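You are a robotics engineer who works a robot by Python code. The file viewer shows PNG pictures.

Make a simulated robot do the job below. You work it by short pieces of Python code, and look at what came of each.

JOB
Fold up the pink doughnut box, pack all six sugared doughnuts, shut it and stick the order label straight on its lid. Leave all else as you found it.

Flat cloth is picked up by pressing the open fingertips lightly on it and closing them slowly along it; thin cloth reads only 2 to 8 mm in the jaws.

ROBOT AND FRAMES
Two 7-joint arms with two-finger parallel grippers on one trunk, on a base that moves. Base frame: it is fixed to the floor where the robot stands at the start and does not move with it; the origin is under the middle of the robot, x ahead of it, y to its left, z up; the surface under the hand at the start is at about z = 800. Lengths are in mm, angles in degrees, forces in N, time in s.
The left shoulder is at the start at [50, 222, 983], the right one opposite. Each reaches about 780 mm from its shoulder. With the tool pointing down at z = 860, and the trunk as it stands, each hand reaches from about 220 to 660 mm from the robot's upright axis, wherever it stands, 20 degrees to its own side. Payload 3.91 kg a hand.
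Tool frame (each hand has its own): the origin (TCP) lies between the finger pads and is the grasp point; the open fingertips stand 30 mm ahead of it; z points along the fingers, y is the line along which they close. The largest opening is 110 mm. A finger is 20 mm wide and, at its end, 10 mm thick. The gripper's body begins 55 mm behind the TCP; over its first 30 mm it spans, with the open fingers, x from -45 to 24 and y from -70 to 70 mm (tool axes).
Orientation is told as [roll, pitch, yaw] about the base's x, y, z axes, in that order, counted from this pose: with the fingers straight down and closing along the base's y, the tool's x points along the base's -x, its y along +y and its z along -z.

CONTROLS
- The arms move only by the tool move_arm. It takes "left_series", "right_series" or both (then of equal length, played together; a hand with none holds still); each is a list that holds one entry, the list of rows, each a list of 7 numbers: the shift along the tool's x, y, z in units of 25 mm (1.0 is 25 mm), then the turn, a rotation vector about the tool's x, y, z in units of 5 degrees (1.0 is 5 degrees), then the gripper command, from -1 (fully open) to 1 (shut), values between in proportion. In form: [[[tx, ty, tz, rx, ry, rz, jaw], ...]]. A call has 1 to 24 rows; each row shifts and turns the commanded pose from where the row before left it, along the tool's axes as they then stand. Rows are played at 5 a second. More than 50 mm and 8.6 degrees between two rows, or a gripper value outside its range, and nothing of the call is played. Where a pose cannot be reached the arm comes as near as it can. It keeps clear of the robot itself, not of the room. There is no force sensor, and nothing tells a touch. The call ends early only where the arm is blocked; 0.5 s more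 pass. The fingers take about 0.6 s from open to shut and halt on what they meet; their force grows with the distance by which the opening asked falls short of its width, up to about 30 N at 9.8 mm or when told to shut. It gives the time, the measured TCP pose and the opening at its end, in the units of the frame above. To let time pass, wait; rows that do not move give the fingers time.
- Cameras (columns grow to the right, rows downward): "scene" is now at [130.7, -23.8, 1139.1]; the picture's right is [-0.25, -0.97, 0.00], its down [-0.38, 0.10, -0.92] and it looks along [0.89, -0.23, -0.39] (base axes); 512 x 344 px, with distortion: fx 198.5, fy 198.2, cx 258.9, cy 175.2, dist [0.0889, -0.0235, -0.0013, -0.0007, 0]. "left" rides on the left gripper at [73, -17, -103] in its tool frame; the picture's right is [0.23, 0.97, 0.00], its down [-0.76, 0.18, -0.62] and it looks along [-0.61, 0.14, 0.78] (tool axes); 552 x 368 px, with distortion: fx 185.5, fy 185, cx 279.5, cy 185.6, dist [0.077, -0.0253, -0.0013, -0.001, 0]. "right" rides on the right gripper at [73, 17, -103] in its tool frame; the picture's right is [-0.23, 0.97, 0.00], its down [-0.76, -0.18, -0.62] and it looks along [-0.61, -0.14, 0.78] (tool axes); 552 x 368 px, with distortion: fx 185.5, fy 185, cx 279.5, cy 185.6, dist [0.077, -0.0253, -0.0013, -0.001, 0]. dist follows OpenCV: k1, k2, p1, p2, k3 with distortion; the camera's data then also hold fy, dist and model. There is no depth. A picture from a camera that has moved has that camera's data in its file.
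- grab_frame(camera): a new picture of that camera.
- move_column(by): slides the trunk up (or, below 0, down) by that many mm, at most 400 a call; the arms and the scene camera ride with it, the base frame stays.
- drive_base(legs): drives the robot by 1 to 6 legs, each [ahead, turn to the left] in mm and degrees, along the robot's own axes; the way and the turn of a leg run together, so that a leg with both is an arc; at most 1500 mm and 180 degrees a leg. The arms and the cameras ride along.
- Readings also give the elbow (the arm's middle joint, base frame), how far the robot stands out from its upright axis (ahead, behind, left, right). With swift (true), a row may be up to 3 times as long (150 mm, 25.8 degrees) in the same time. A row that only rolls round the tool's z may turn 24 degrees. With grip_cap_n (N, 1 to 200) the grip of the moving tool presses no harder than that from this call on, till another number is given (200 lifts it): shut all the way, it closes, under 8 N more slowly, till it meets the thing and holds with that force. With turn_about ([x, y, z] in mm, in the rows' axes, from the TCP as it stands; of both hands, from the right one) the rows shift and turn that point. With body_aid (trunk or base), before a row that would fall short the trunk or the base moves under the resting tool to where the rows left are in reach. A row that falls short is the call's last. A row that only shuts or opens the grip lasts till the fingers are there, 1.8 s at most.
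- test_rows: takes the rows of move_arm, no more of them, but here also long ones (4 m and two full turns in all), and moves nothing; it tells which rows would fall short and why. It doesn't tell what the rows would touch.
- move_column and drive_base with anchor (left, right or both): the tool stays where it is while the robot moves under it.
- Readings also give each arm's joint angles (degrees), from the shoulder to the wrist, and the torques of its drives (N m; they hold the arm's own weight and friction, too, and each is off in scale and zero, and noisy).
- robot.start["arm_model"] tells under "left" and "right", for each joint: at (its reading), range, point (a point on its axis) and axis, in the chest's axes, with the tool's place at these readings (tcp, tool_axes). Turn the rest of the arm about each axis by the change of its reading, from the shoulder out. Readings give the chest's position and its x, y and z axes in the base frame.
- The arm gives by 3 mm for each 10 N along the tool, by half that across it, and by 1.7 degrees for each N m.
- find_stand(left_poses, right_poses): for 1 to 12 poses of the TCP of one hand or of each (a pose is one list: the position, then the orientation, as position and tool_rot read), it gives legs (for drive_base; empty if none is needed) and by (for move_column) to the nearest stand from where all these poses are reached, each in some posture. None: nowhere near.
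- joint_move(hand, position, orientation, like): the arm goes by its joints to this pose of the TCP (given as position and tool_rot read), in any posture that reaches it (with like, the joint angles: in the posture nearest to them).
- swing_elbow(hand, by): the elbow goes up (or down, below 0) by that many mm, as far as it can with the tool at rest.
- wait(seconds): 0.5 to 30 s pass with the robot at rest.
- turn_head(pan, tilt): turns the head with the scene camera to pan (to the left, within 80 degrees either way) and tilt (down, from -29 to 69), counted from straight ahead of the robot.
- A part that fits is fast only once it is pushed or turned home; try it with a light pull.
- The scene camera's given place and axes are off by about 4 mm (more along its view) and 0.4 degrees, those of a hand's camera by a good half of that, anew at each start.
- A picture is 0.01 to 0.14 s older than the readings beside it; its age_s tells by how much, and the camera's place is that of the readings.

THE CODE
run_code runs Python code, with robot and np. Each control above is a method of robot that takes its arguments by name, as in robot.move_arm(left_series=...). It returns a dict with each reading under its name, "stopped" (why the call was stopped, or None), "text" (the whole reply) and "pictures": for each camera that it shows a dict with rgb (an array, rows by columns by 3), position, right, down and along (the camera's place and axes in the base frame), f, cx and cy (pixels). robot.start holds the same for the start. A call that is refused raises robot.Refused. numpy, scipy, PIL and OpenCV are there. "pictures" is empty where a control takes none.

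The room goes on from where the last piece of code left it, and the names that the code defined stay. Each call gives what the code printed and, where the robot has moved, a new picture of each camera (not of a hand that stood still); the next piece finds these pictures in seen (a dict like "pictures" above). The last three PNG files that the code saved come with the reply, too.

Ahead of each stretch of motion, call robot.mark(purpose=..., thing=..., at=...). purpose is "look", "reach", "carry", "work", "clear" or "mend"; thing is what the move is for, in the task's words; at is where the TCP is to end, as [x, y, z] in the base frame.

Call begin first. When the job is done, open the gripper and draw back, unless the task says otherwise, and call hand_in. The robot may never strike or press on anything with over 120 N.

Request:
begin()

```text
The code runs in /workdir/runs/start0.
time_s: 0.0
left_position: [402.1, 28.2, 1080.8]
left_tool_rot: [-0.1, 0.0, 0.1]
left_width: 110.0
left_joint angles: [121.4, 11.7, -77.6, 72.7, -63.6, 115.2, -109.5]
left_joint torques: [10.79, 2.19, 4.37, -1.74, -0.07, 0.03, -0.04]
left_elbow: [302.4, 263.2, 1142.7]
right_position: [373.1, -230.1, 1108.5]
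right_tool_rot: [0.0, 0.0, 0.0]
right_width: 110.0
right_joint angles: [-17.3, 145.2, 45.8, 87.2, -37.5, 102.7, -145.0]
right_joint torques: [6.31, 4.59, 2.3, -4.48, -0.02, -0.11, 0.06]
right_elbow: [140.2, -378.5, 1222.4]
trunk travel left (down, up): [-225.0, 257.0]
robot x, y, heading: [1.0, 0.8, 0.2]
stands out: [448.0, 293.0, 331.0, 455.0]
chest position: [-0.0, -0.4, 983.4]
chest axes: [[1.0, 0.0, 0.0], [0.0, 1.0, 0.0], [0.0, 0.0, 1.0]]
head pan, tilt: [-14.7, 22.9]
at 0 s; pictures: scene, right, left
```

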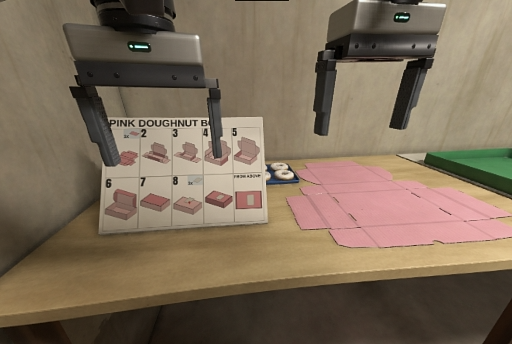

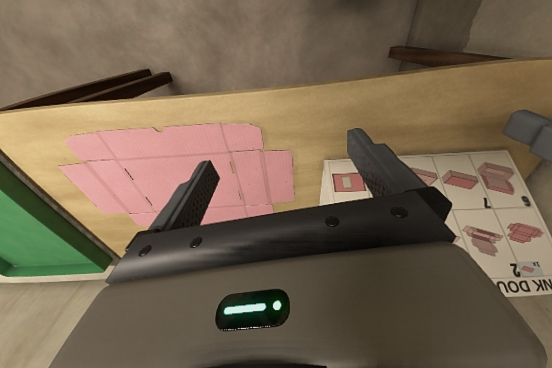

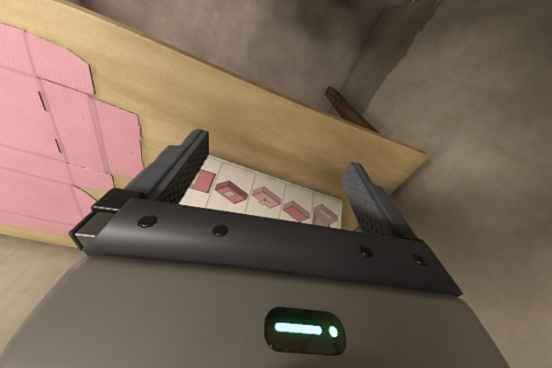

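```python
import numpy as np, cv2, json
from PIL import Image
print(robot.start.keys())
print(robot.start['text'] if 'text' in robot.start else '')
print(json.dumps(robot.start['arm_model'],default=str))
for k,p in robot.start['pictures'].items():
    print(k,{a:b for a,b in p.items() if a!='rgb'})
def up(rgb,name,box=None,s=3):
    im=Image.fromarray(rgb)
    if box: im=im.crop(box)
    im=im.resize((int(im.width*s),int(im.height*s)),Image.LANCZOS); im.save(name)
P=robot.start['pictures']
up(P['scene']['rgb'],'a.png',(90,110,280,240),7)
up(P['scene']['rgb'],'b.png',(256,130,512,280),5)
print([m for m in dir(robot) if not m.startswith('_')])
```

```text
dict_keys(['stopped', 'text', 'time_s', 'left_position', 'left_tool_rot', 'left_width', 'left_joint angles', 'left_joint torques', 'left_elbow', 'right_position', 'right_tool_rot', 'right_width', 'right_joint angles', 'right_joint torques', 'right_elbow', 'trunk travel left (down, up)', 'robot x, y, heading', 'stands out', 'chest position', 'chest axes', 'head pan, tilt', 'pictures', 'arm_model'])
time_s: 0.0
left_position: [402.1, 28.2, 1080.8]
left_tool_rot: [-0.1, 0.0, 0.1]
left_width: 110.0
left_joint angles: [121.4, 11.7, -77.6, 72.7, -63.6, 115.2, -109.5]
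left_joint torques: [10.79, 2.19, 4.37, -1.74, -0.07, 0.03, -0.04]
left_elbow: [302.4, 263.2, 1142.7]
right_position: [373.1, -230.1, 1108.5]
right_tool_rot: [0.0, 0.0, 0.0]
right_width: 110.0
right_joint angles: [-17.3, 145.2, 45.8, 87.2, -37.5, 102.7, -145.0]
right_joint torques: [6.31, 4.59, 2.3, -4.48, -0.02, -0.11, 0.06]
right_elbow: [140.2, -378.5, 1222.4]
trunk travel left (down, up): [-225.0, 257.0]
robot x, y, heading: [1.0, 0.8, 0.2]
stands out: [448.0, 293.0, 331.0, 455.0]
chest position: [-0.0, -0.4, 983.4]
chest axes: [[1.0, 0.0, 0.0], [0.0, 1.0, 0.0], [0.0, 0.0, 1.0]]
head pan, tilt: [-14.7, 22.9]
{"left": {"at": [121.44, 11.7, -77.6, 72.71, -63.58, 115.16, -109.54], "range": [[-66.0, 170.0], [-23.0, 147.0], [-147.0, 147.0], [2.0, 144.0], [-164.0, 164.0], [-115.0, 115.0], [-172.0, 172.0]], "point": [[50.0, 157.8, 0.0], [50.0, 222.2, 0.0], [124.6, 240.3, 45.6], [299.8, 263.5, 157.7], [343.3, 194.4, 205.0], [402.6, 27.4, 288.3], [402.6, 27.4, 233.3]], "axis": [[0.0, -1.0, 0.0], [-0.5216, 0.0, 0.8532], [-0.8355, -0.2028, -0.5108], [0.5466, -0.2104, -0.8106], [-0.3027, 0.8529, -0.4254], [0.9424, 0.3344, -0.0002], [0.0001, 0.0003, 1.0]], "slides": [false, false, false, false, false, false, false], "tcp": [402.5, 27.3, 98.3], "tool_axes": [[-1.0, 0.0001, 0.0001], [0.0001, 1.0, -0.0003], [-0.0001, -0.0003, -1.0]]}, "right": {"at": [-17.33, 145.17, 45.76, 87.23, -37.49, 102.72, -144.98], "range": [[-66.0, 170.0], [-23.0, 147.0], [-147.0, 147.0], [2.0, 144.0], [-164.0, 164.0], [-115.0, 115.0], [-172.0, 172.0]], "point": [[50.0, -157.8, 0.0], [50.0, -222.2, 0.0], [71.8, -273.2, 70.0], [138.5, -380.4, 236.9], [216.3, -340.8, 272.6], [372.7, -231.2, 315.8], [372.7, -231.2, 260.8]], "axis": [[0.0, -1.0, 0.0], [-0.9546, 0.0, 0.298], [0.2446, -0.5711, 0.7836], [-0.5651, 0.5728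, 0.5938], [0.7988, 0.5598, 0.2203], [-0.5739, 0.8189, 0.0001], [0.0, 0.0002, -1.0]], "slides": [false, false, false, false, false, false, false], "tcp": [372.7, -231.2, 125.8], "tool_axes": [[-1.0, 0.0, 0.0], [0.0, 1.0, 0.0002], [0.0, 0.0002, -1.0]]}}
scene {'position': array([ 130.7,  -23.8, 1139.1]), 'right': array([-0.2543, -0.9671,  0.    ]), 'down': array([-0.3756,  0.0988, -0.9215]), 'along': array([ 0.8912, -0.2344, -0.3884]), 'f': 198.5, 'cx': 258.9, 'cy': 175.2, 'fy': 198.2, 'dist': array([ 0.0889, -0.0235, -0.0013, -0.0007,  0.    ]), 'model': 'radial', 'age_s': 0.025}
right {'position': array([ 299.1, -214. , 1209.8]), 'right': array([2.300e-01, 9.732e-01, 9.000e-04]), 'down': array([ 0.7612, -0.1805,  0.623 ]), 'along': array([ 0.6064, -0.1426, -0.7823]), 'f': 185.5, 'cx': 279.5, 'cy': 185.6, 'fy': 185.0, 'dist': array([ 0.077 , -0.0253, -0.0013, -0.001 ,  0.    ]), 'model': 'radial', 'age_s': 0.039}
left {'position': array([ 329.2,   10.3, 1182.6]), 'right': array([-2.276e-01,  9.738e-01, -3.000e-04]), 'down': array([0.7607, 0.178 , 0.6243]), 'along': array([ 0.6079,  0.1419, -0.7813]), 'f': 185.5, 'cx': 279.5, 'cy': 185.6, 'fy': 185.0, 'dist': array([ 0.077 , -0.0253, -0.0013, -0.001 ,  0.    ]), 'model': 'radial', 'age_s': 0.026}
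['Refused', 'start']
at 0 s; pictures: a.png, b.png
```

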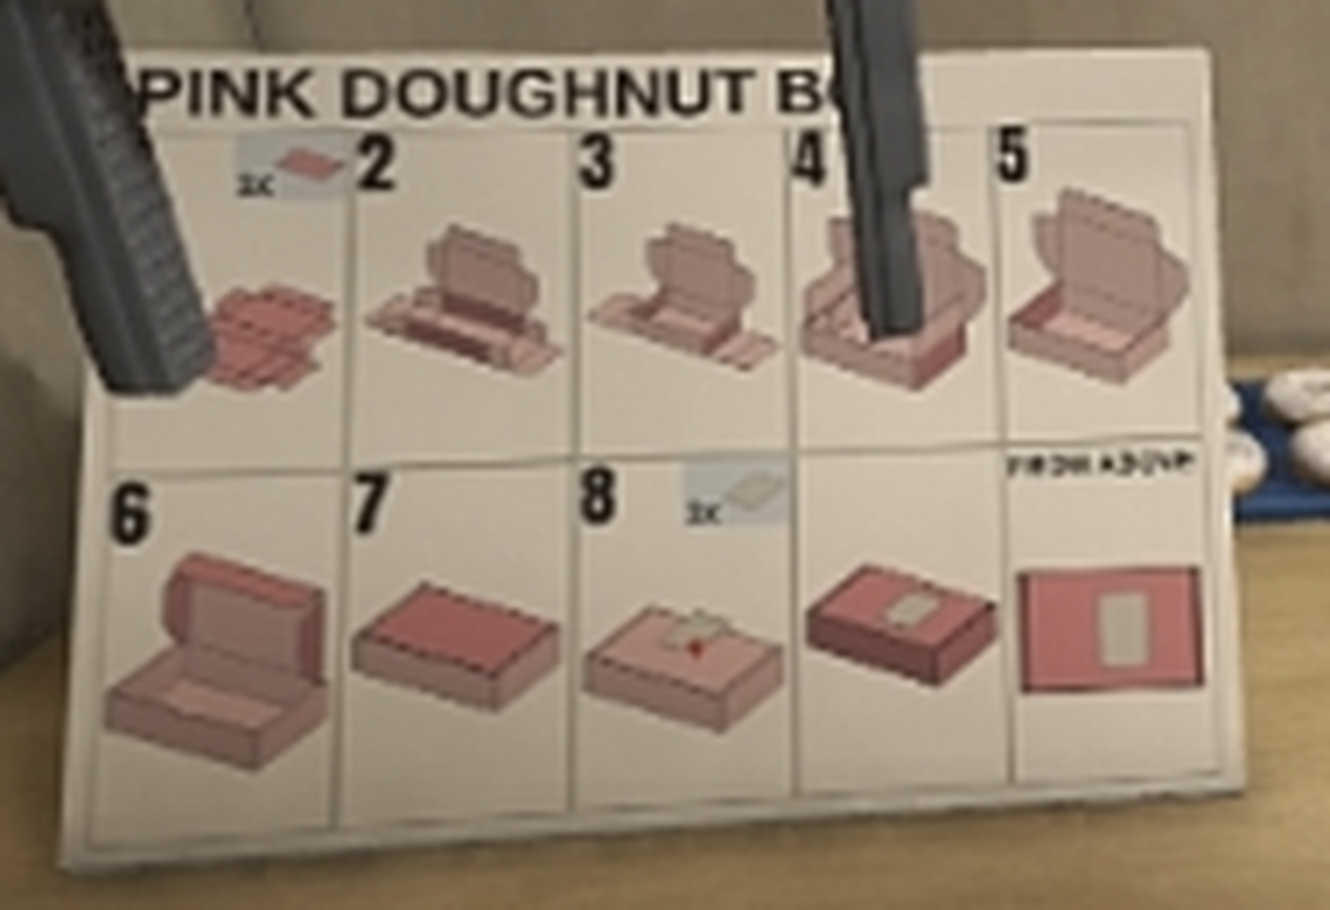

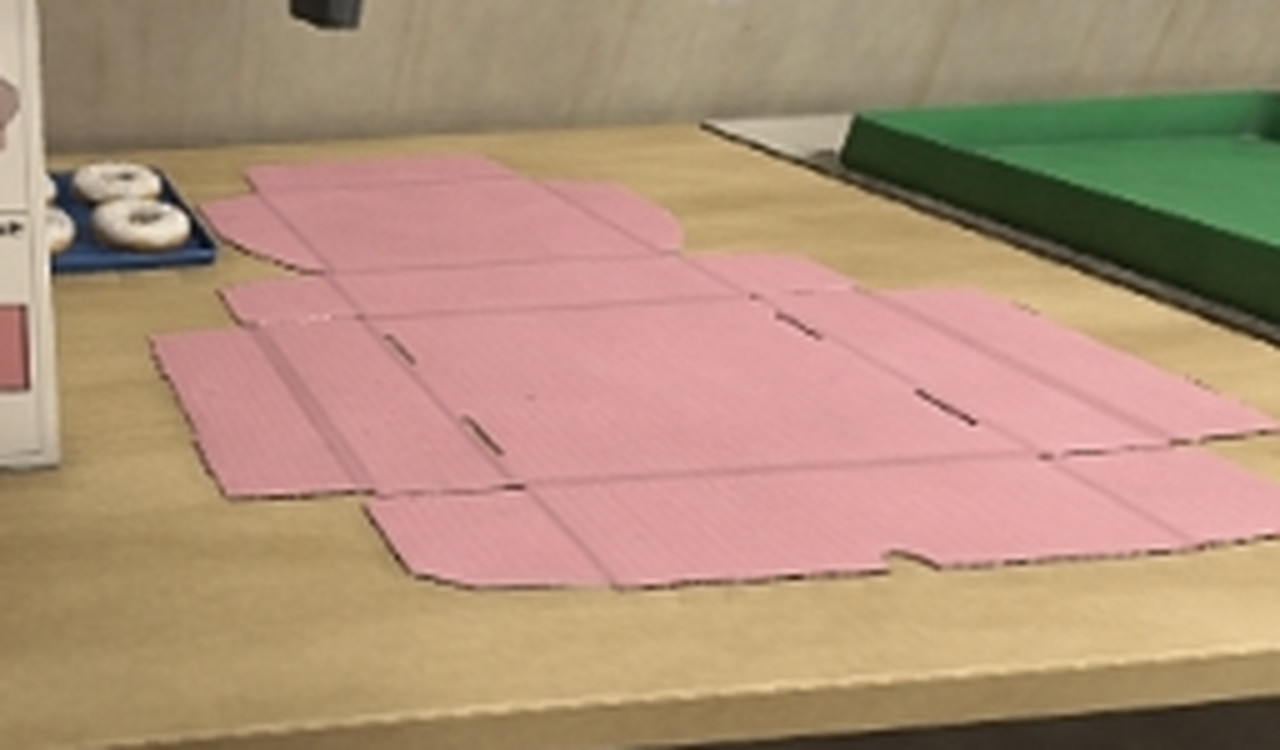

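```python
from scipy.spatial.transform import Rotation as Rot
def K(p): return np.array([[p['f'],0,p['cx']],[0,p.get('fy',p['f']),p['cy']],[0,0,1.]])
def CR(p): return np.array([p['right'],p['down'],p['along']],float)
def proj(p,X):
    X=np.atleast_2d(np.array(X,float)); c=(X-np.array(p['position']))@CR(p).T
    x=c[:,0]/c[:,2]; y=c[:,1]/c[:,2]; k1,k2,p1,p2,k3=p['dist']; r2=x*x+y*y
    g=1+k1*r2+k2*r2**2+k3*r2**3
    xd=x*g+2*p1*x*y+p2*(r2+2*x*x); yd=y*g+p1*(r2+2*y*y)+2*p2*x*y
    uv=np.stack([p['f']*xd+p['cx'],p.get('fy',p['f'])*yd+p['cy']],1)
    uv[(c[:,2]<=0)|(r2>3.6)]=-1e4
    return uv
def ray(p,uv):
    uv=np.atleast_2d(np.array(uv,float))
    n=cv2.undistortPointsIter(uv[:,None,:],K(p),np.array(p['dist']),None,None,(cv2.TERM_CRITERIA_COUNT,100,0))[:,0,:]
    d=np.c_[n,np.ones(len(n))]@CR(p); return d/np.linalg.norm(d,axis=1)[:,None]
def onz(p,uv,z=800):
    d=ray(p,uv); o=np.array(p['position']); return o+d*((z-o[2])/d[:,2])[:,None]
def tri(obs):
    A=np.zeros((3,3));b=np.zeros(3)
    for p,uv in obs:
        d=ray(p,uv)[0]; M=np.eye(3)-np.outer(d,d); A+=M; b+=M@np.array(p['position'])
    X=np.linalg.solve(A,b); return X,[np.round(proj(p,X)[0]-uv,1) for p,uv in obs]
def ortho(p,name,xr,yr,z=800,s=1.5,grid=50):
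    xs=np.arange(xr[1],xr[0],-1/s); ys=np.arange(yr[1],yr[0],-1/s)
    X,Y=np.meshgrid(xs,ys,indexing='ij')
    uv=proj(p,np.c_[X.ravel(),Y.ravel(),np.full(X.size,z)]).astype(np.float32)
    im=cv2.remap(p['rgb'],uv[:,0].reshape(X.shape),uv[:,1].reshape(X.shape),cv2.INTER_CUBIC)
    im=np.ascontiguousarray(im)
    if grid:
      ov=im.copy()
      for x in range(int(np.ceil(xr[0]/grid))*grid,xr[1],grid):
        r=int(round((xr[1]-x)*s)); cv2.line(ov,(0,r),(im.shape[1],r),(0,255,255),1); cv2.putText(im,str(x),(2,r-2),0,0.45,(0,0,255),1);cv2.putText(ov,str(x),(2,r-2),0,0.45,(0,0,255),1)
      for y in range(int(np.ceil(yr[0]/grid))*grid,yr[1],grid):
        c=int(round((yr[1]-y)*s)); cv2.line(ov,(c,0),(c,im.shape[0]),(0,255,255),1); cv2.putText(im,str(y),(c+2,12),0,0.45,(0,0,255),1);cv2.putText(ov,str(y),(c+2,12),0,0.45,(0,0,255),1)
      im=cv2.addWeighted(im,0.75,ov,0.25,0)
    if name: Image.fromarray(im).save(name)
    return im
ortho(P['scene'],'a.png',(200,1100),(-900,400),800,1.0)
ortho(P['right'],'b.png',(200,1100),(-900,400),800,1.0)
ortho(P['left'],'c.png',(200,1100),(-900,400),800,1.0)
```

```text
at 0 s; pictures: a.png, b.png, c.png
```

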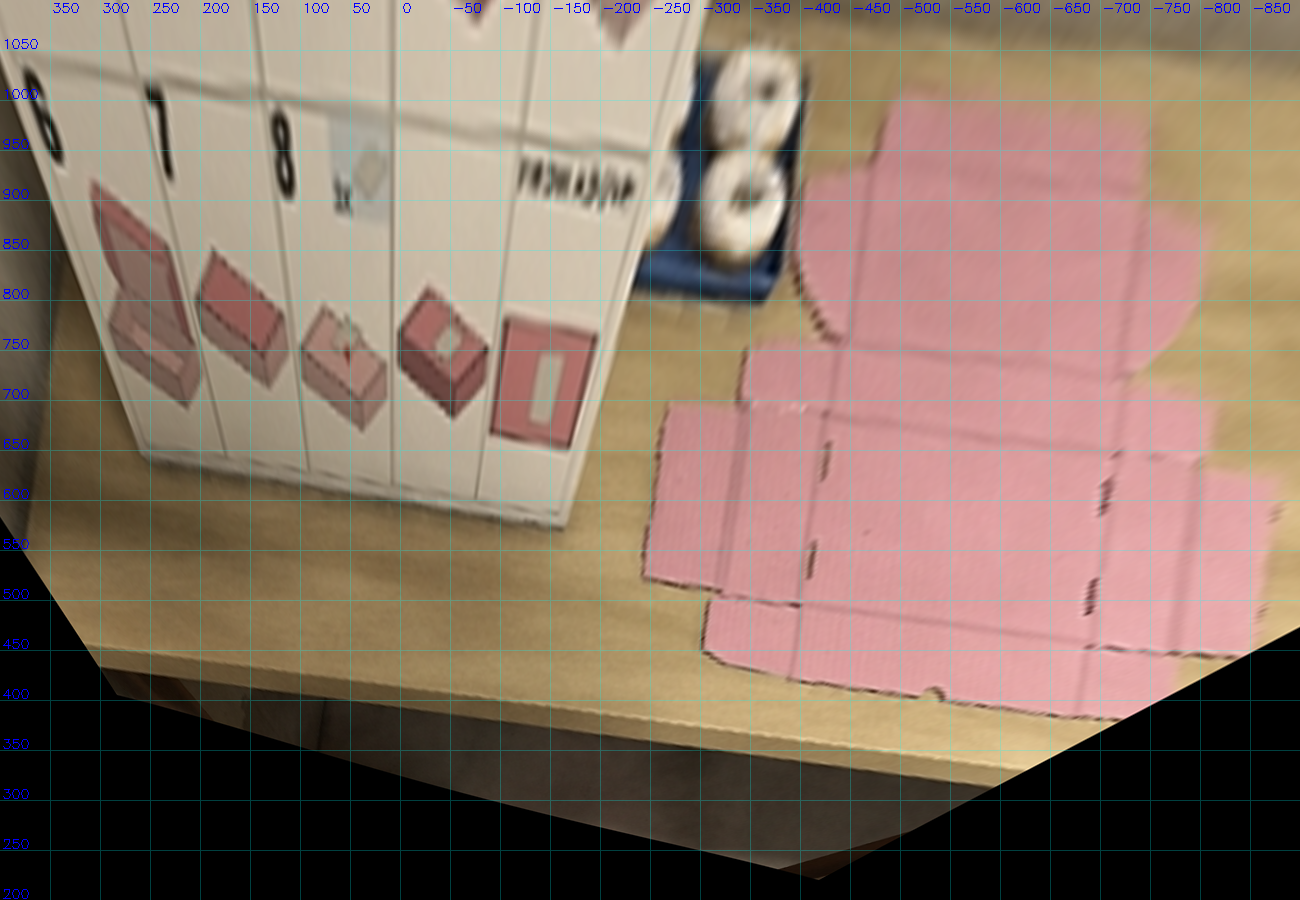

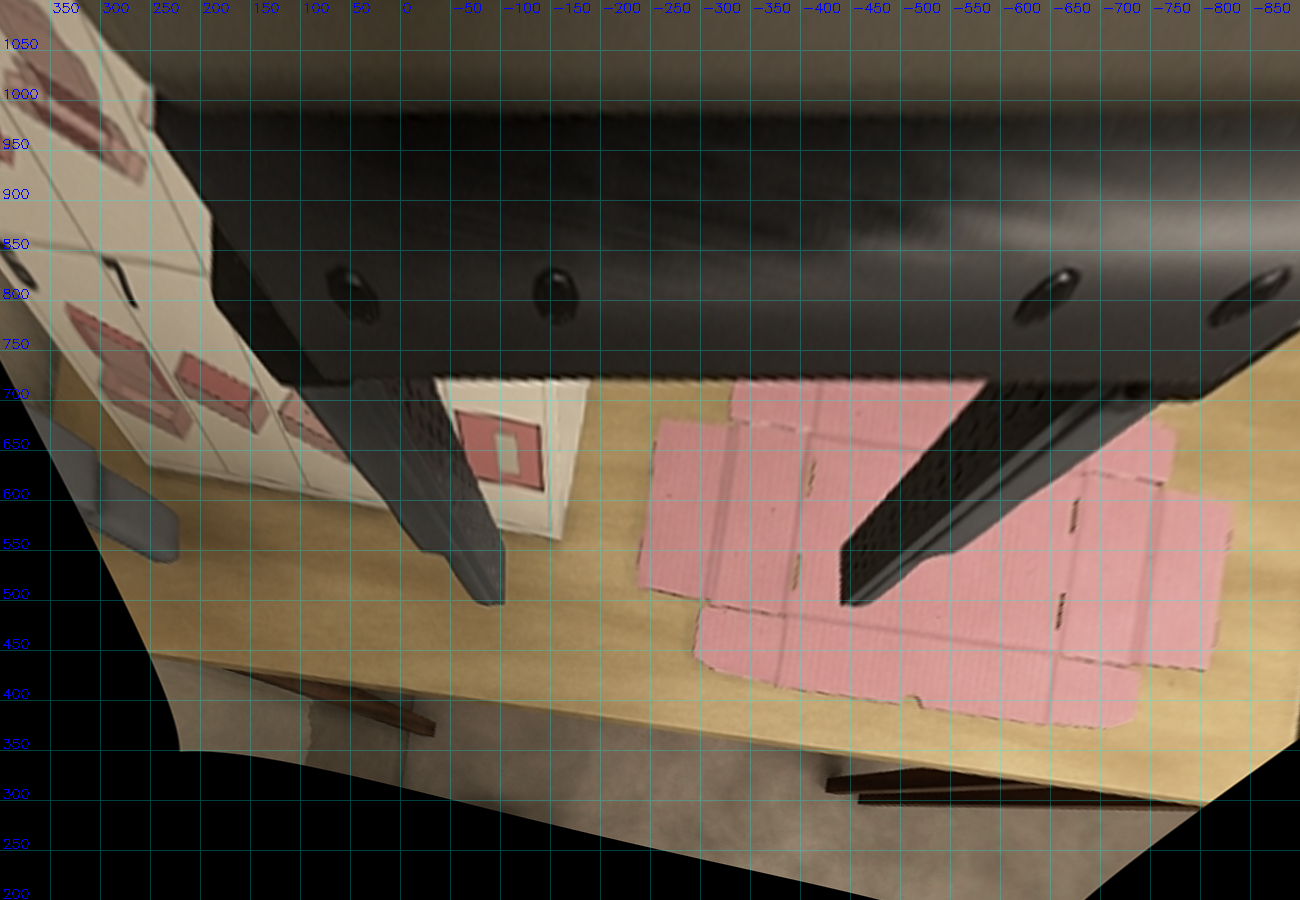

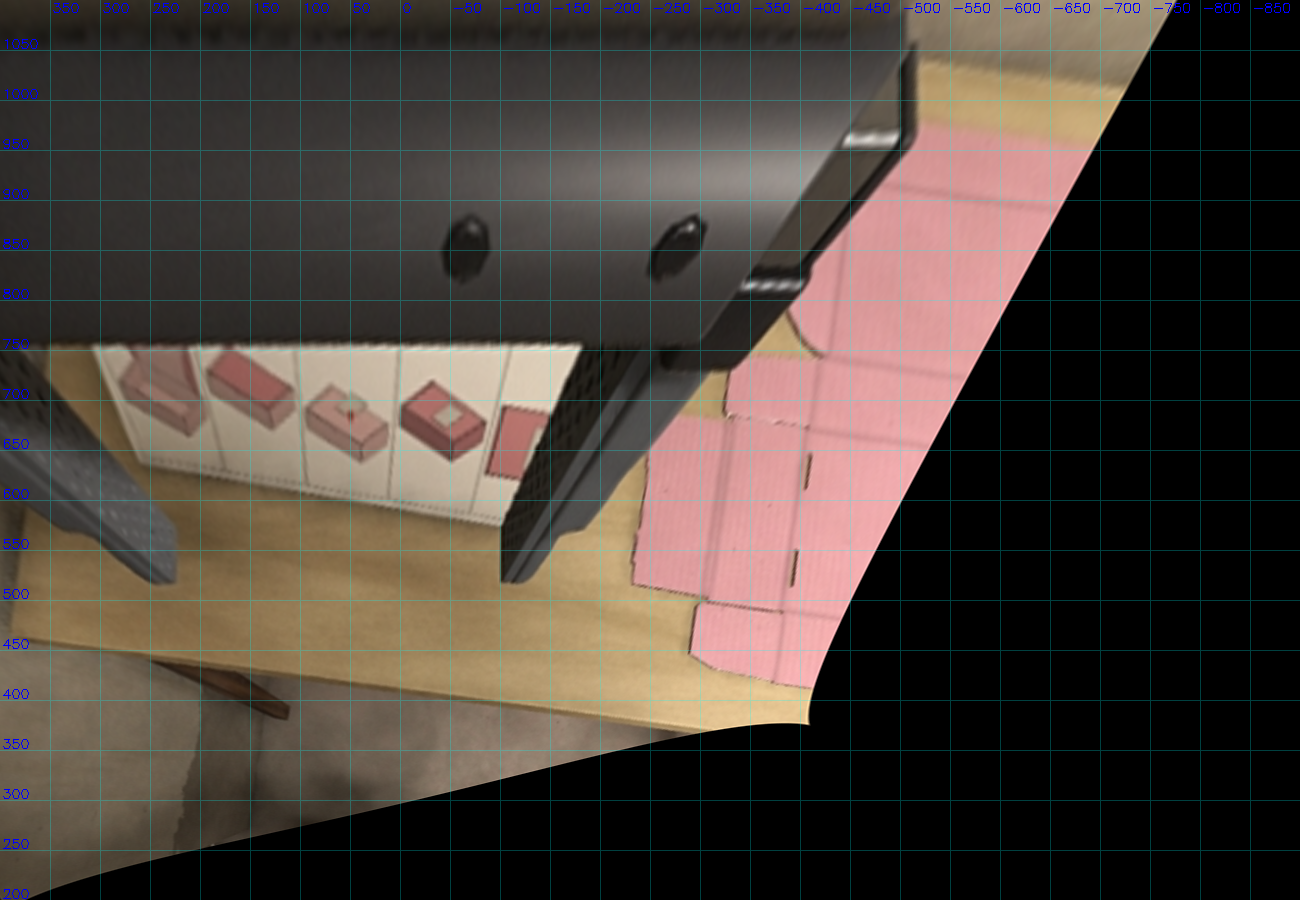

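```python
robot.mark(purpose="look",thing="box blank, order label and table",at=[373,-230,1108])
r=robot.turn_head(pan=-55,tilt=30)
print(r['text'])
print(r['pictures'].keys())
s1=robot.grab_frame(camera='scene')['pictures']['scene']
up(s1['rgb'],'a.png',None,2.6)
ortho(s1,'b.png',(0,1100),(-1500,-100),800,1.0)
```

```text
time_s: 1.5
left_position: [402.1, 28.2, 1080.8]
left_tool_rot: [-0.1, 0.0, 0.1]
left_width: 110.0
left_joint angles: [121.4, 11.7, -77.6, 72.7, -63.6, 115.2, -109.5]
left_joint torques: [10.66, 2.05, 4.84, -1.64, -0.07, 0.03, -0.04]
left_elbow: [302.4, 263.2, 1142.7]
right_position: [373.1, -230.1, 1108.5]
right_tool_rot: [0.0, 0.0, 0.0]
right_width: 110.0
right_joint angles: [-17.3, 145.2, 45.8, 87.2, -37.5, 102.7, -145.0]
right_joint torques: [6.59, 4.34, 2.16, -4.43, -0.04, -0.1, 0.03]
right_elbow: [140.2, -378.5, 1222.4]
trunk travel left (down, up): [-225.0, 257.0]
robot x, y, heading: [1.0, 0.8, 0.2]
stands out: [448.0, 293.0, 331.0, 455.0]
chest position: [-0.0, -0.4, 983.4]
chest axes: [[1.0, 0.0, 0.0], [0.0, 1.0, 0.0], [0.0, 0.0, 1.0]]
head pan, tilt: [-55.0, 30.0]
dict_keys([])
at 1 s; pictures: scene, a.png, b.png
```

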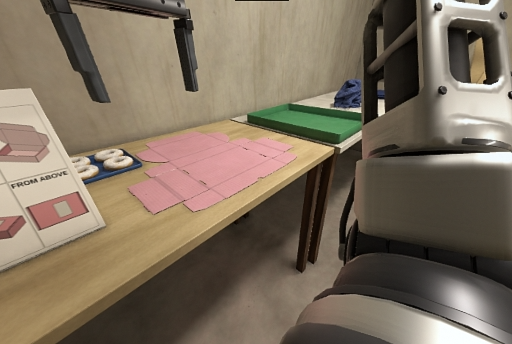

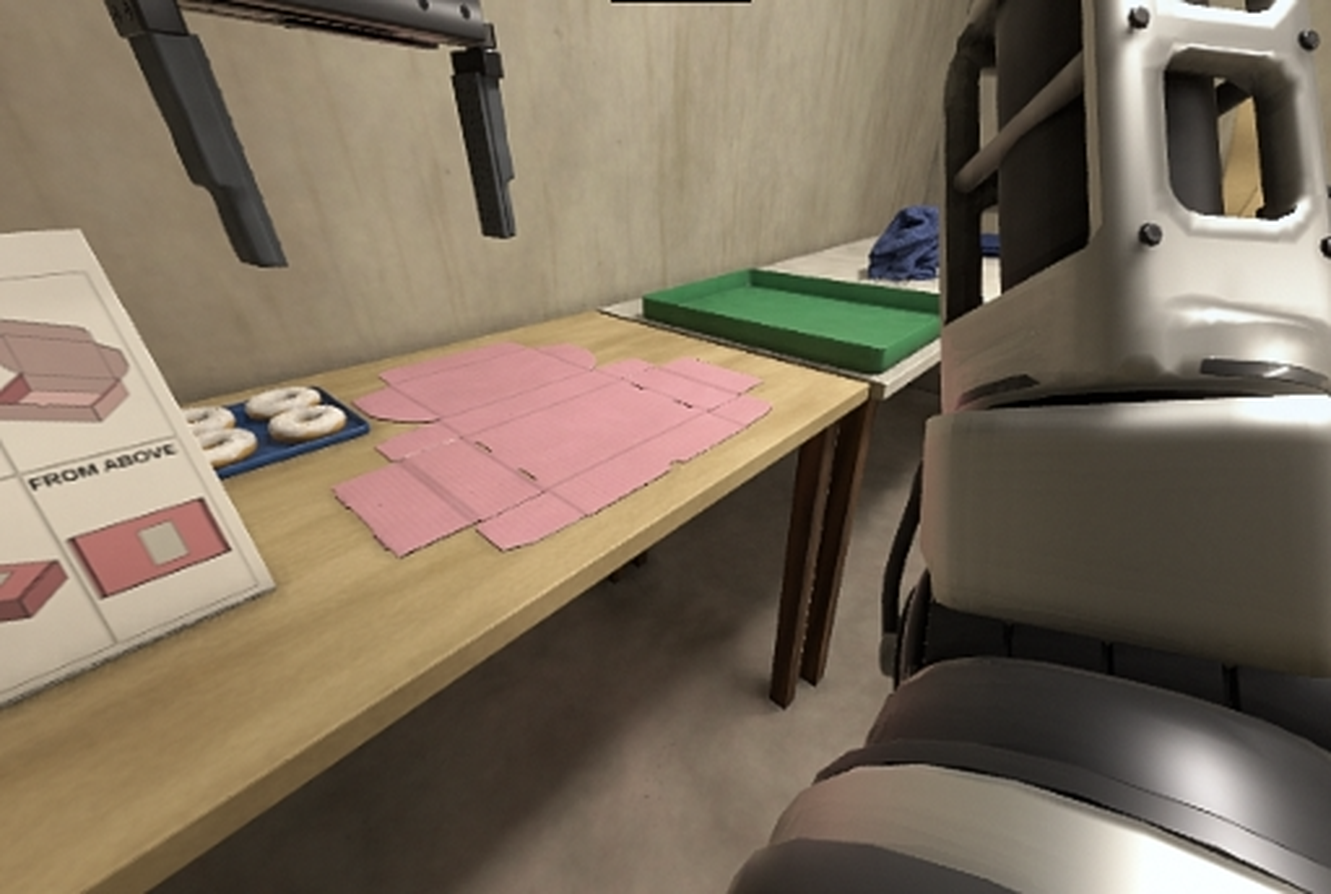

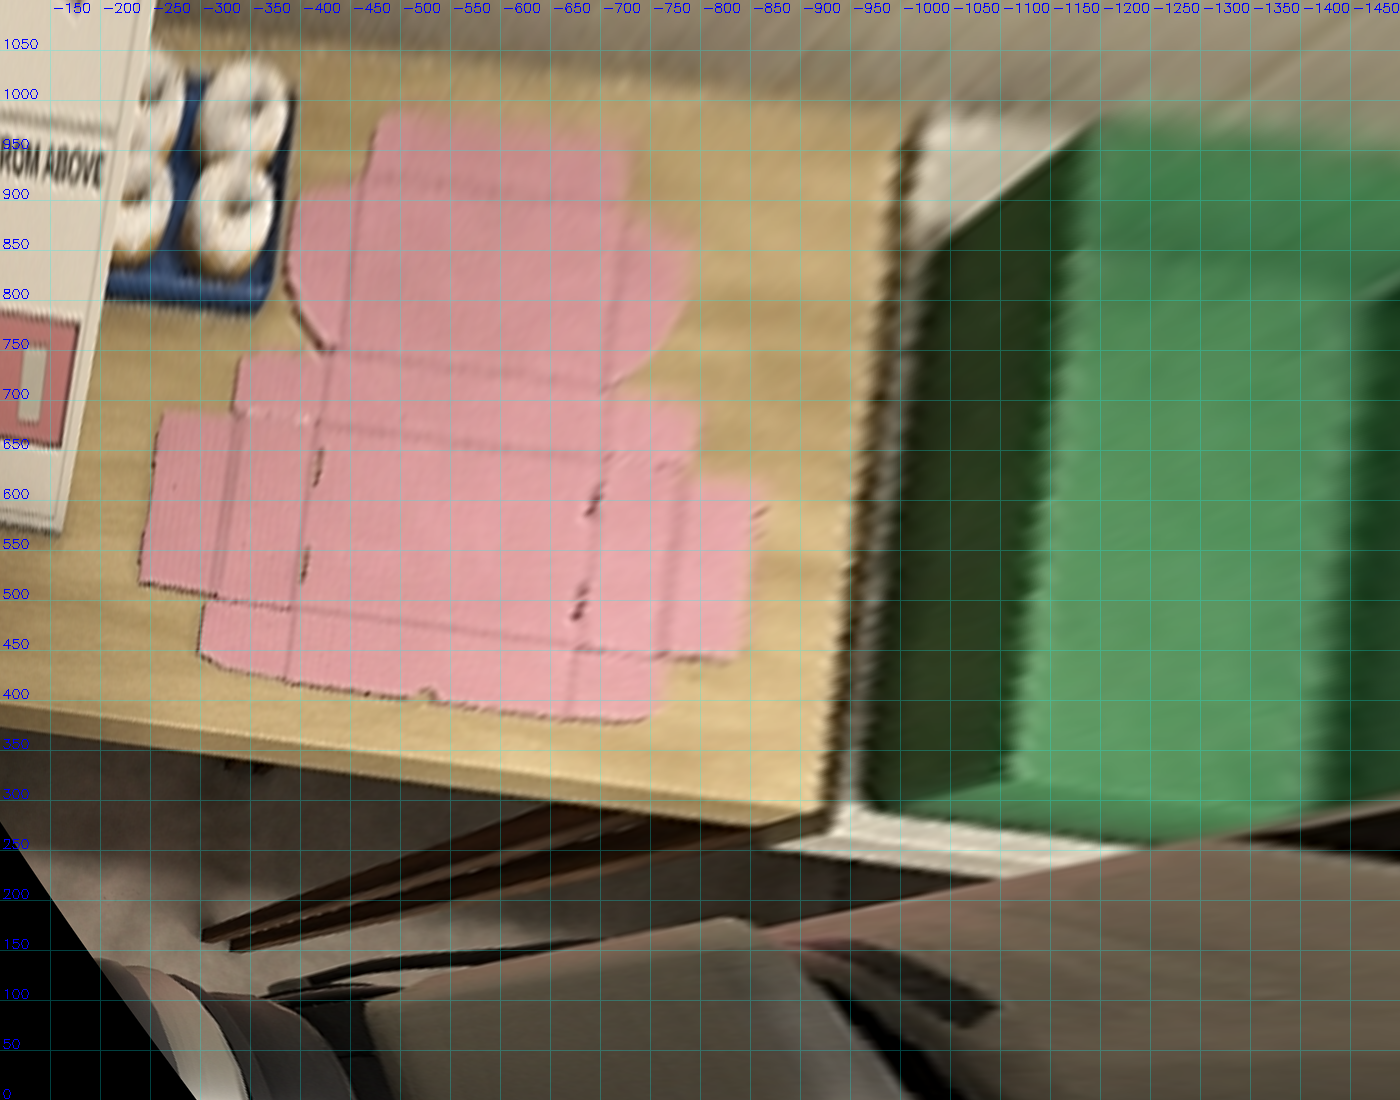

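```python
# table height by photo-consistency between right/left hand cameras and scene
def gray(im): return cv2.GaussianBlur(cv2.cvtColor(im,cv2.COLOR_RGB2GRAY).astype(np.float32),(0,0),1.5)
def hp(g): return g-cv2.GaussianBlur(g,(0,0),8)
for a,b,xr,yr in [(P['left'],P['right'],(420,690),(-400,-220)),(P['scene'],P['right'],(420,690),(-430,-220)),(s1,P['right'],(420,690),(-430,-220)),(s1,P['left'],(420,690),(-400,-220)),(s1,P['right'],(370,620),(-870,-640))]:
    out=[]
    for z in range(780,835,2):
        A=hp(gray(ortho(a,None,xr,yr,z,1,0)));B=hp(gray(ortho(b,None,xr,yr,z,1,0)))
        out.append((round(float((A*B).sum()/np.sqrt((A*A).sum()*(B*B).sum())),2),z))
    print(sorted(out)[-4:])
up(P['right']['rgb'],'a.png',(50,110,310,240),5)
up(P['left']['rgb'],'b.png',(0,10,200,250),4)
up(s1['rgb'],'c.png',(60,110,320,230),5.5)
```

```text
[(0.37, 798), (0.43, 792), (0.44, 796), (0.47, 794)]
[(0.41, 820), (0.52, 814), (0.54, 818), (0.57, 816)]
[(0.52, 812), (0.53, 806), (0.62, 810), (0.63, 808)]
[(0.05, 806), (0.09, 784), (0.14, 782), (0.18, 780)]
[(0.37, 828), (0.46, 830), (0.55, 832), (0.61, 834)]
at 1 s; pictures: a.png, b.png, c.png
```

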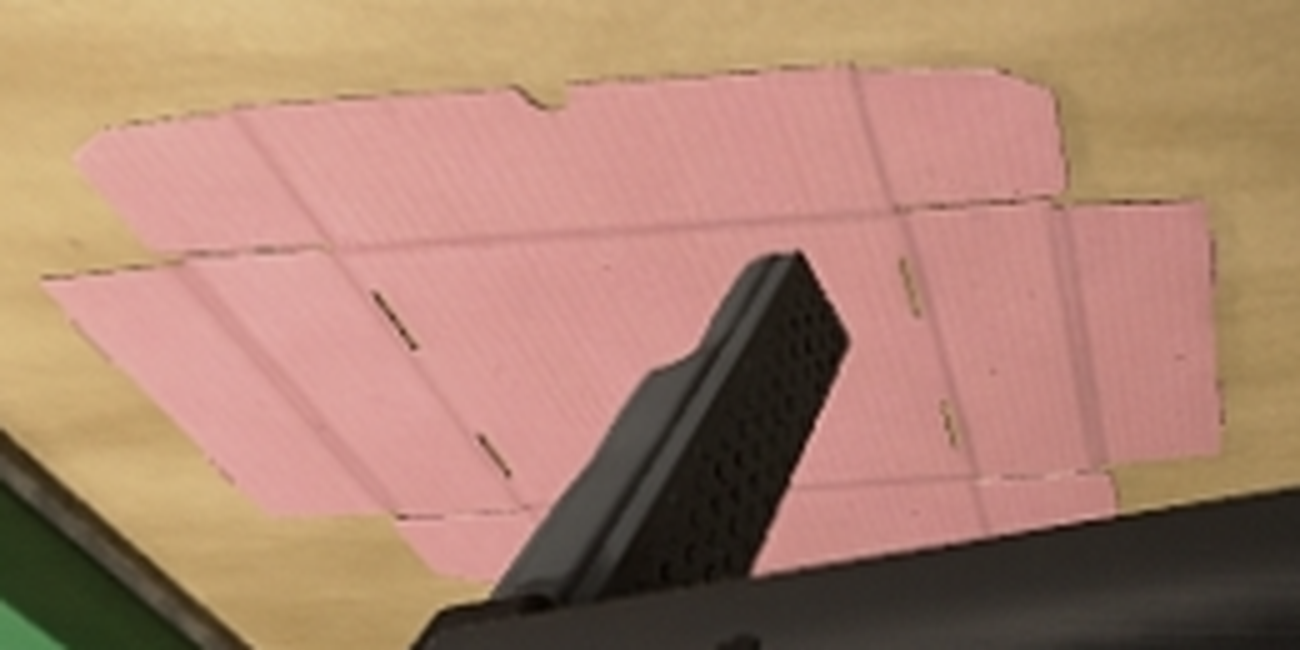

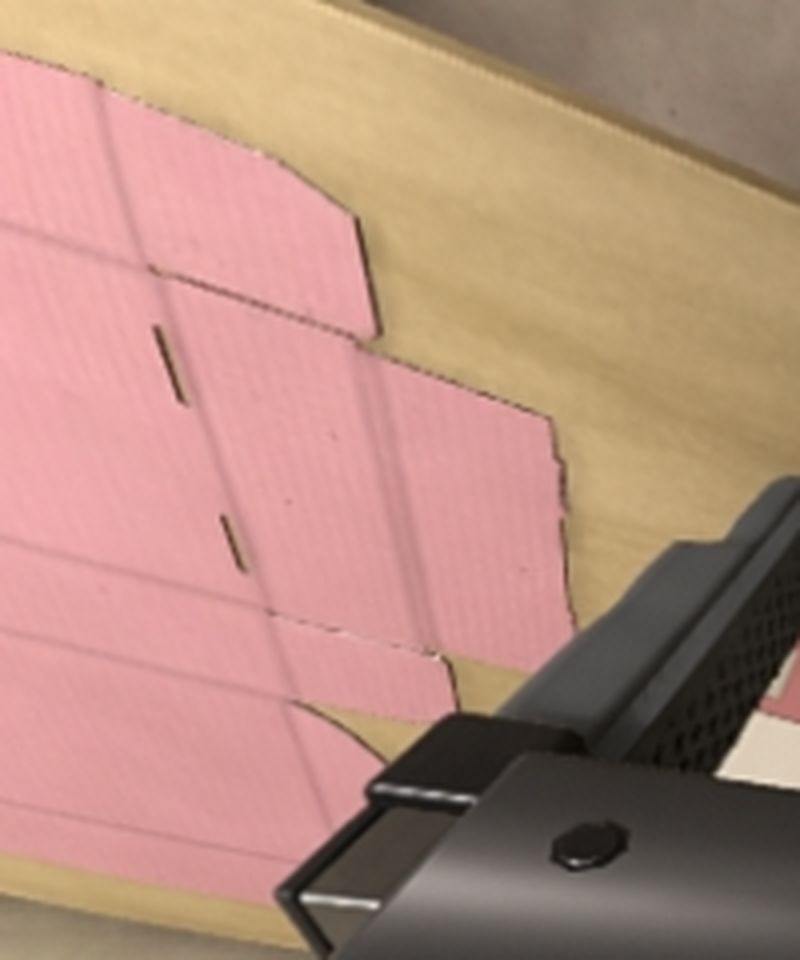

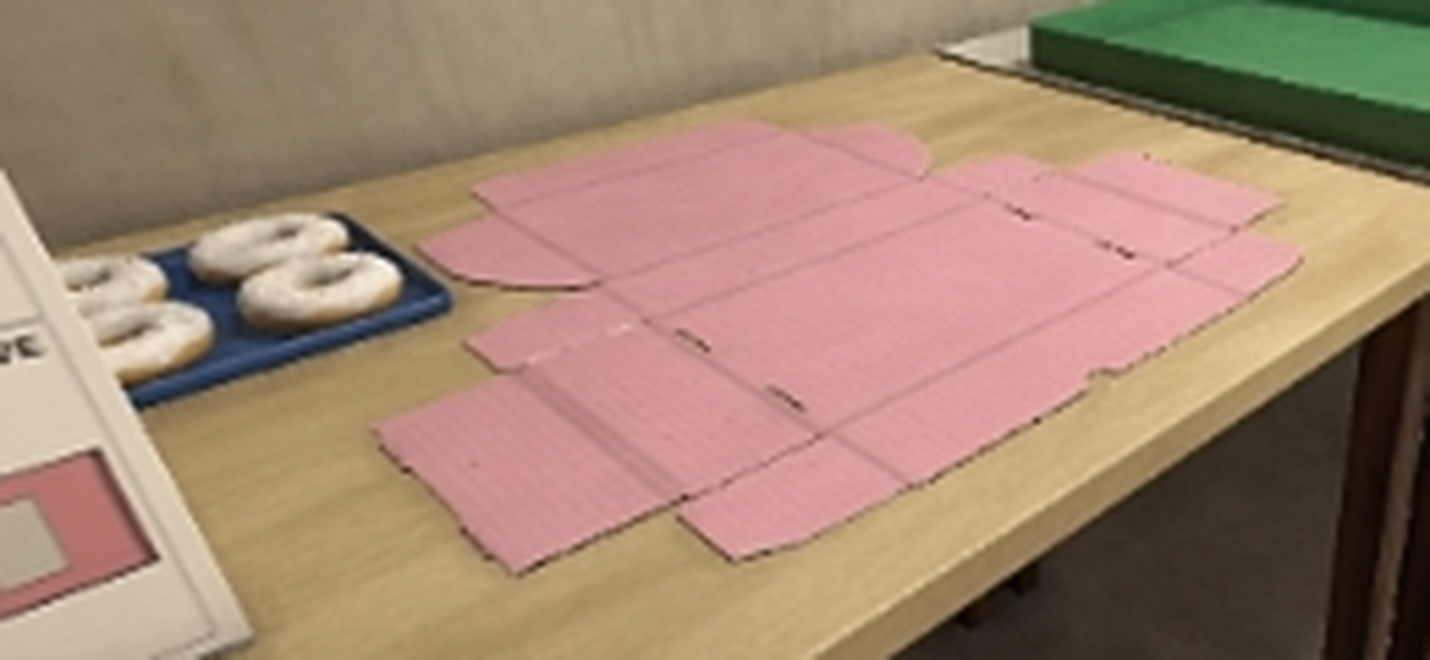

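```python
r=robot.turn_head(pan=0,tilt=52)
s2=robot.grab_frame(camera='scene')['pictures']['scene']
up(s2['rgb'],'a.png',None,2.6)
print({a:b for a,b in s2.items() if a!='rgb'})
print({a:b for a,b in s1.items() if a!='rgb'})
```

```text
{'position': array([ 1.159e+02, -1.000e-01,  1.095e+03]), 'right': array([-0.0012, -1.    ,  0.    ]), 'down': array([-0.7874,  0.0009, -0.6165]), 'along': array([ 6.165e-01, -7.000e-04, -7.874e-01]), 'f': 198.5, 'cx': 258.9, 'cy': 175.2, 'fy': 198.2, 'dist': array([ 0.0889, -0.0235, -0.0013, -0.0007,  0.    ]), 'model': 'radial', 'age_s': 0.042}
{'position': array([  92.4,  -75. , 1127.4]), 'right': array([-0.8194, -0.5732,  0.    ]), 'down': array([-0.287 ,  0.4103, -0.8656]), 'along': array([ 0.4962, -0.7093, -0.5007]), 'f': 198.5, 'cx': 258.9, 'cy': 175.2, 'fy': 198.2, 'dist': array([ 0.0889, -0.0235, -0.0013, -0.0007,  0.    ]), 'model': 'radial', 'age_s': 0.032}
at 3 s; pictures: scene, a.png
```

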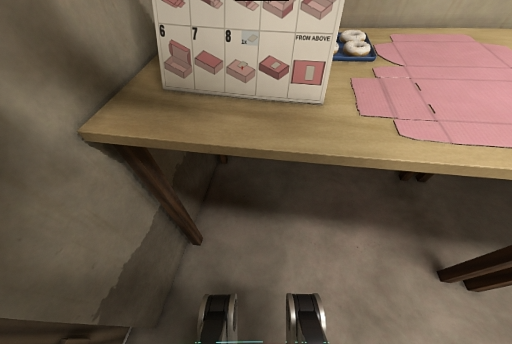

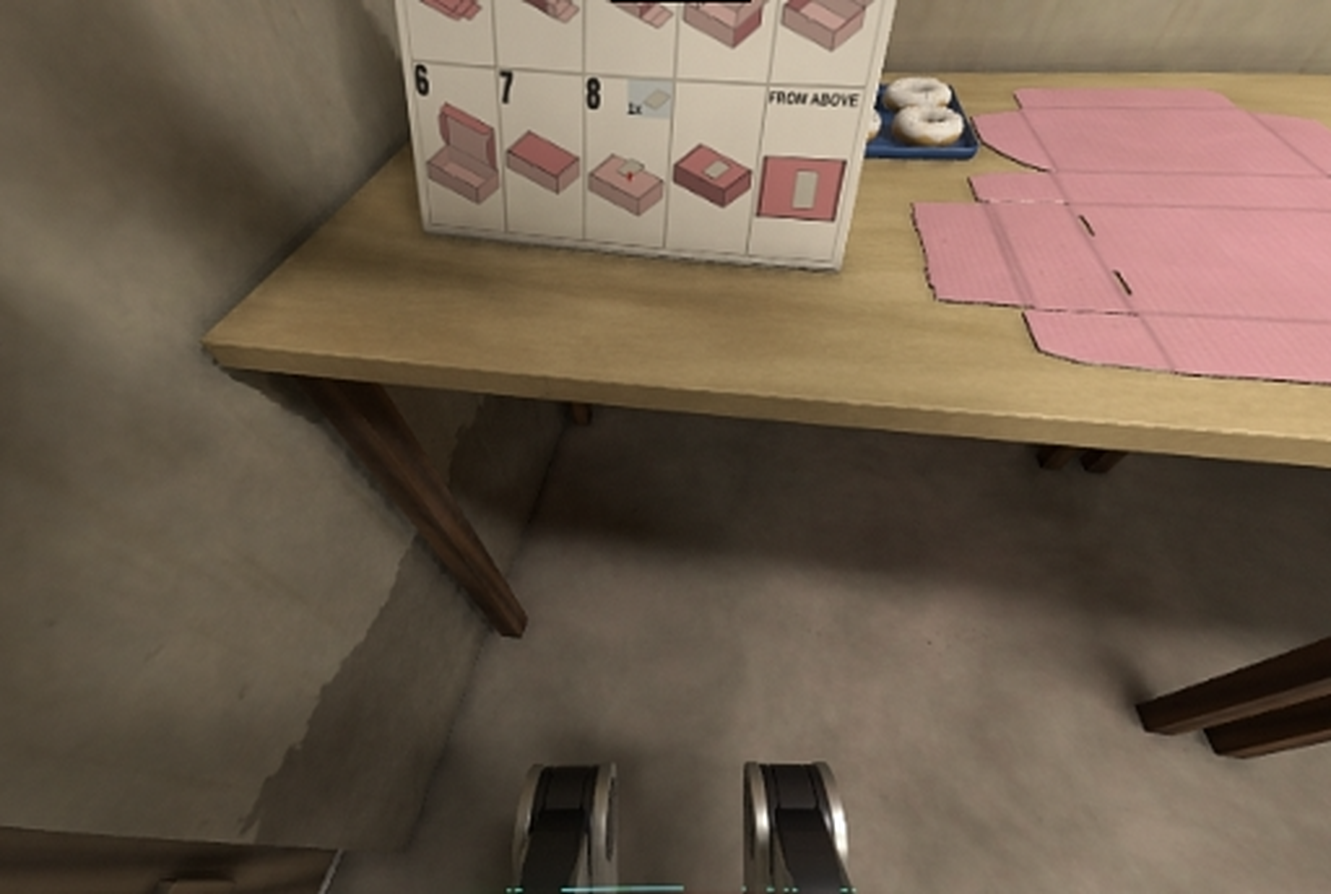

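```python
e=onz(s2,[(80,132),(256,151),(511,169)],800); print(e)
th=np.arctan2(e[0,0]-e[2,0],e[0,1]-e[2,1]); print(np.degrees(th))
th=np.radians(-7.8)
U=np.array([np.cos(th),np.sin(th)]);V=np.array([-np.sin(th),np.cos(th)])
print(e[:,:2]@U)
tgt=U*(410-240)+V*(-462); print(tgt)
def sim(legs,x=1,y=0.8,h=0.2):
    for a,t in legs:
        for i in range(100):
            hh=np.radians(h+t/200); x+=a/100*np.cos(hh); y+=a/100*np.sin(hh); h+=t/100
    return np.array([x,y,h])
from scipy.optimize import least_squares
def legs(q): return [[50,-q[0]],[q[1],0],[50,q[0]-8.0]]
q=least_squares(lambda q: sim(legs(q))[:2]-tgt,[80,400]).x
L=[[float(round(a,1)),float(round(b,1))] for a,b in legs(q)]; print(L,sim(L))
robot.mark(purpose="reach",thing="pink doughnut box blank",at=[445,-760,1108])
r=robot.drive_base(legs=L); print(r['text'])
```

```text
[[ 463.80629941  380.23169127  800.        ]
 [ 410.99056274    5.60107496  800.        ]
 [ 359.6388698  -452.3287398   800.        ]]
7.131614434022741
[407.9117279  406.42785939 417.69948746]
[ 105.72653842 -480.79714961]
[[50.0, -84.9], [419.3, 0.0], [50.0, 76.9]] [ 105.48644929 -480.80155605   -7.8       ]
time_s: 12.7
left_position: [509.7, -501.5, 1080.6]
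left_tool_rot: [0.0, -0.1, -7.4]
left_width: 110.0
left_joint angles: [121.4, 11.7, -77.6, 72.6, -63.7, 115.2, -109.6]
left_joint torques: [11.3, 1.48, 4.4, -1.73, -0.08, 0.04, -0.03]
left_elbow: [441.5, -252.8, 1139.7]
right_position: [447.2, -752.5, 1108.8]
right_tool_rot: [0.0, 0.0, -7.3]
right_width: 110.0
right_joint angles: [-17.3, 145.1, 45.8, 87.3, -37.5, 102.8, -144.9]
right_joint torques: [6.63, 4.07, 2.05, -4.41, -0.01, -0.14, 0.09]
right_elbow: [196.9, -872.4, 1218.1]
trunk travel left (down, up): [-225.0, 257.0]
robot x, y, heading: [108.0, -477.2, -7.4]
stands out: [448.0, 293.0, 331.0, 456.0]
chest position: [106.7, -475.6, 982.8]
chest axes: [[0.992, -0.1266, 0.0001], [0.1266, 0.992, 0.0], [-0.0001, 0.0, 1.0]]
head pan, tilt: [-0.1, 51.9]
at 13 s; pictures: scene, right, left
```

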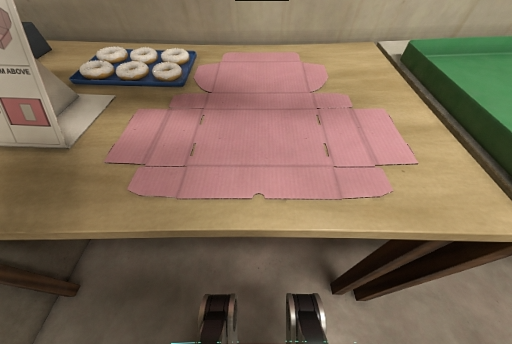

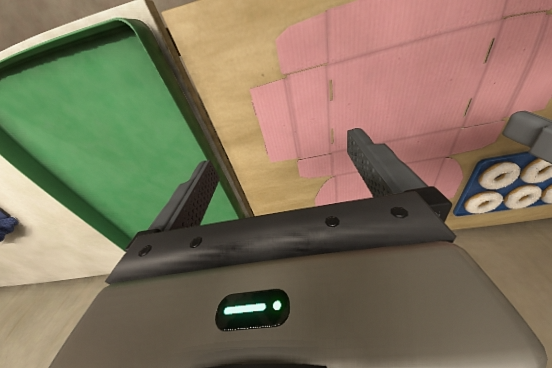

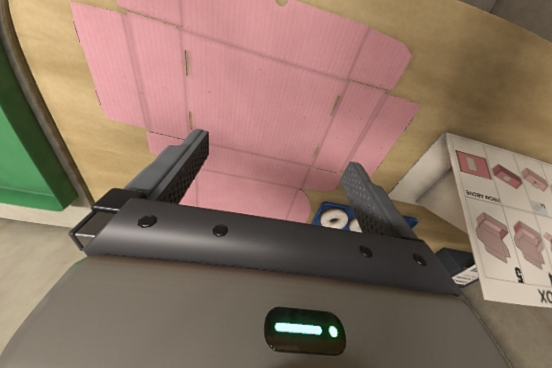

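```python
def grab(c,n=4):
    ps=[robot.grab_frame(camera=c)['pictures'][c] for i in range(n)]
    p=dict(ps[-1]); p['rgb']=np.mean([q['rgb'].astype(float) for q in ps],0).round().astype(np.uint8); return p
S3=grab('scene');L3=grab('left');R3=grab('right')
up(S3['rgb'],'a.png',(0,0,210,160),6)
up(L3['rgb'],'b.png',(300,110,552,330),5)
up(S3['rgb'],'c.png',(95,40,430,210),4.4)
for p in (S3,L3,R3): print({a:b for a,b in p.items() if a in('position','right','down','along')})
```

```text
{'position': array([ 221.6, -491.6, 1095. ]), 'right': array([-0.1277, -0.9918,  0.    ]), 'down': array([-0.7809,  0.1005, -0.6165]), 'along': array([ 0.6115, -0.0787, -0.7873])}
{'position': array([ 434.1, -509.5, 1183.8]), 'right': array([-0.102 ,  0.9948, -0.    ]), 'down': array([0.7773, 0.0796, 0.6241]), 'along': array([ 0.6208,  0.0636, -0.7813])}
{'position': array([ 375.4, -728. , 1210.9]), 'right': array([ 3.494e-01,  9.370e-01, -7.000e-04]), 'down': array([ 0.7332, -0.2731,  0.6227]), 'along': array([ 0.5832, -0.2182, -0.7825])}
at 13 s; pictures: a.png, b.png, c.png
```

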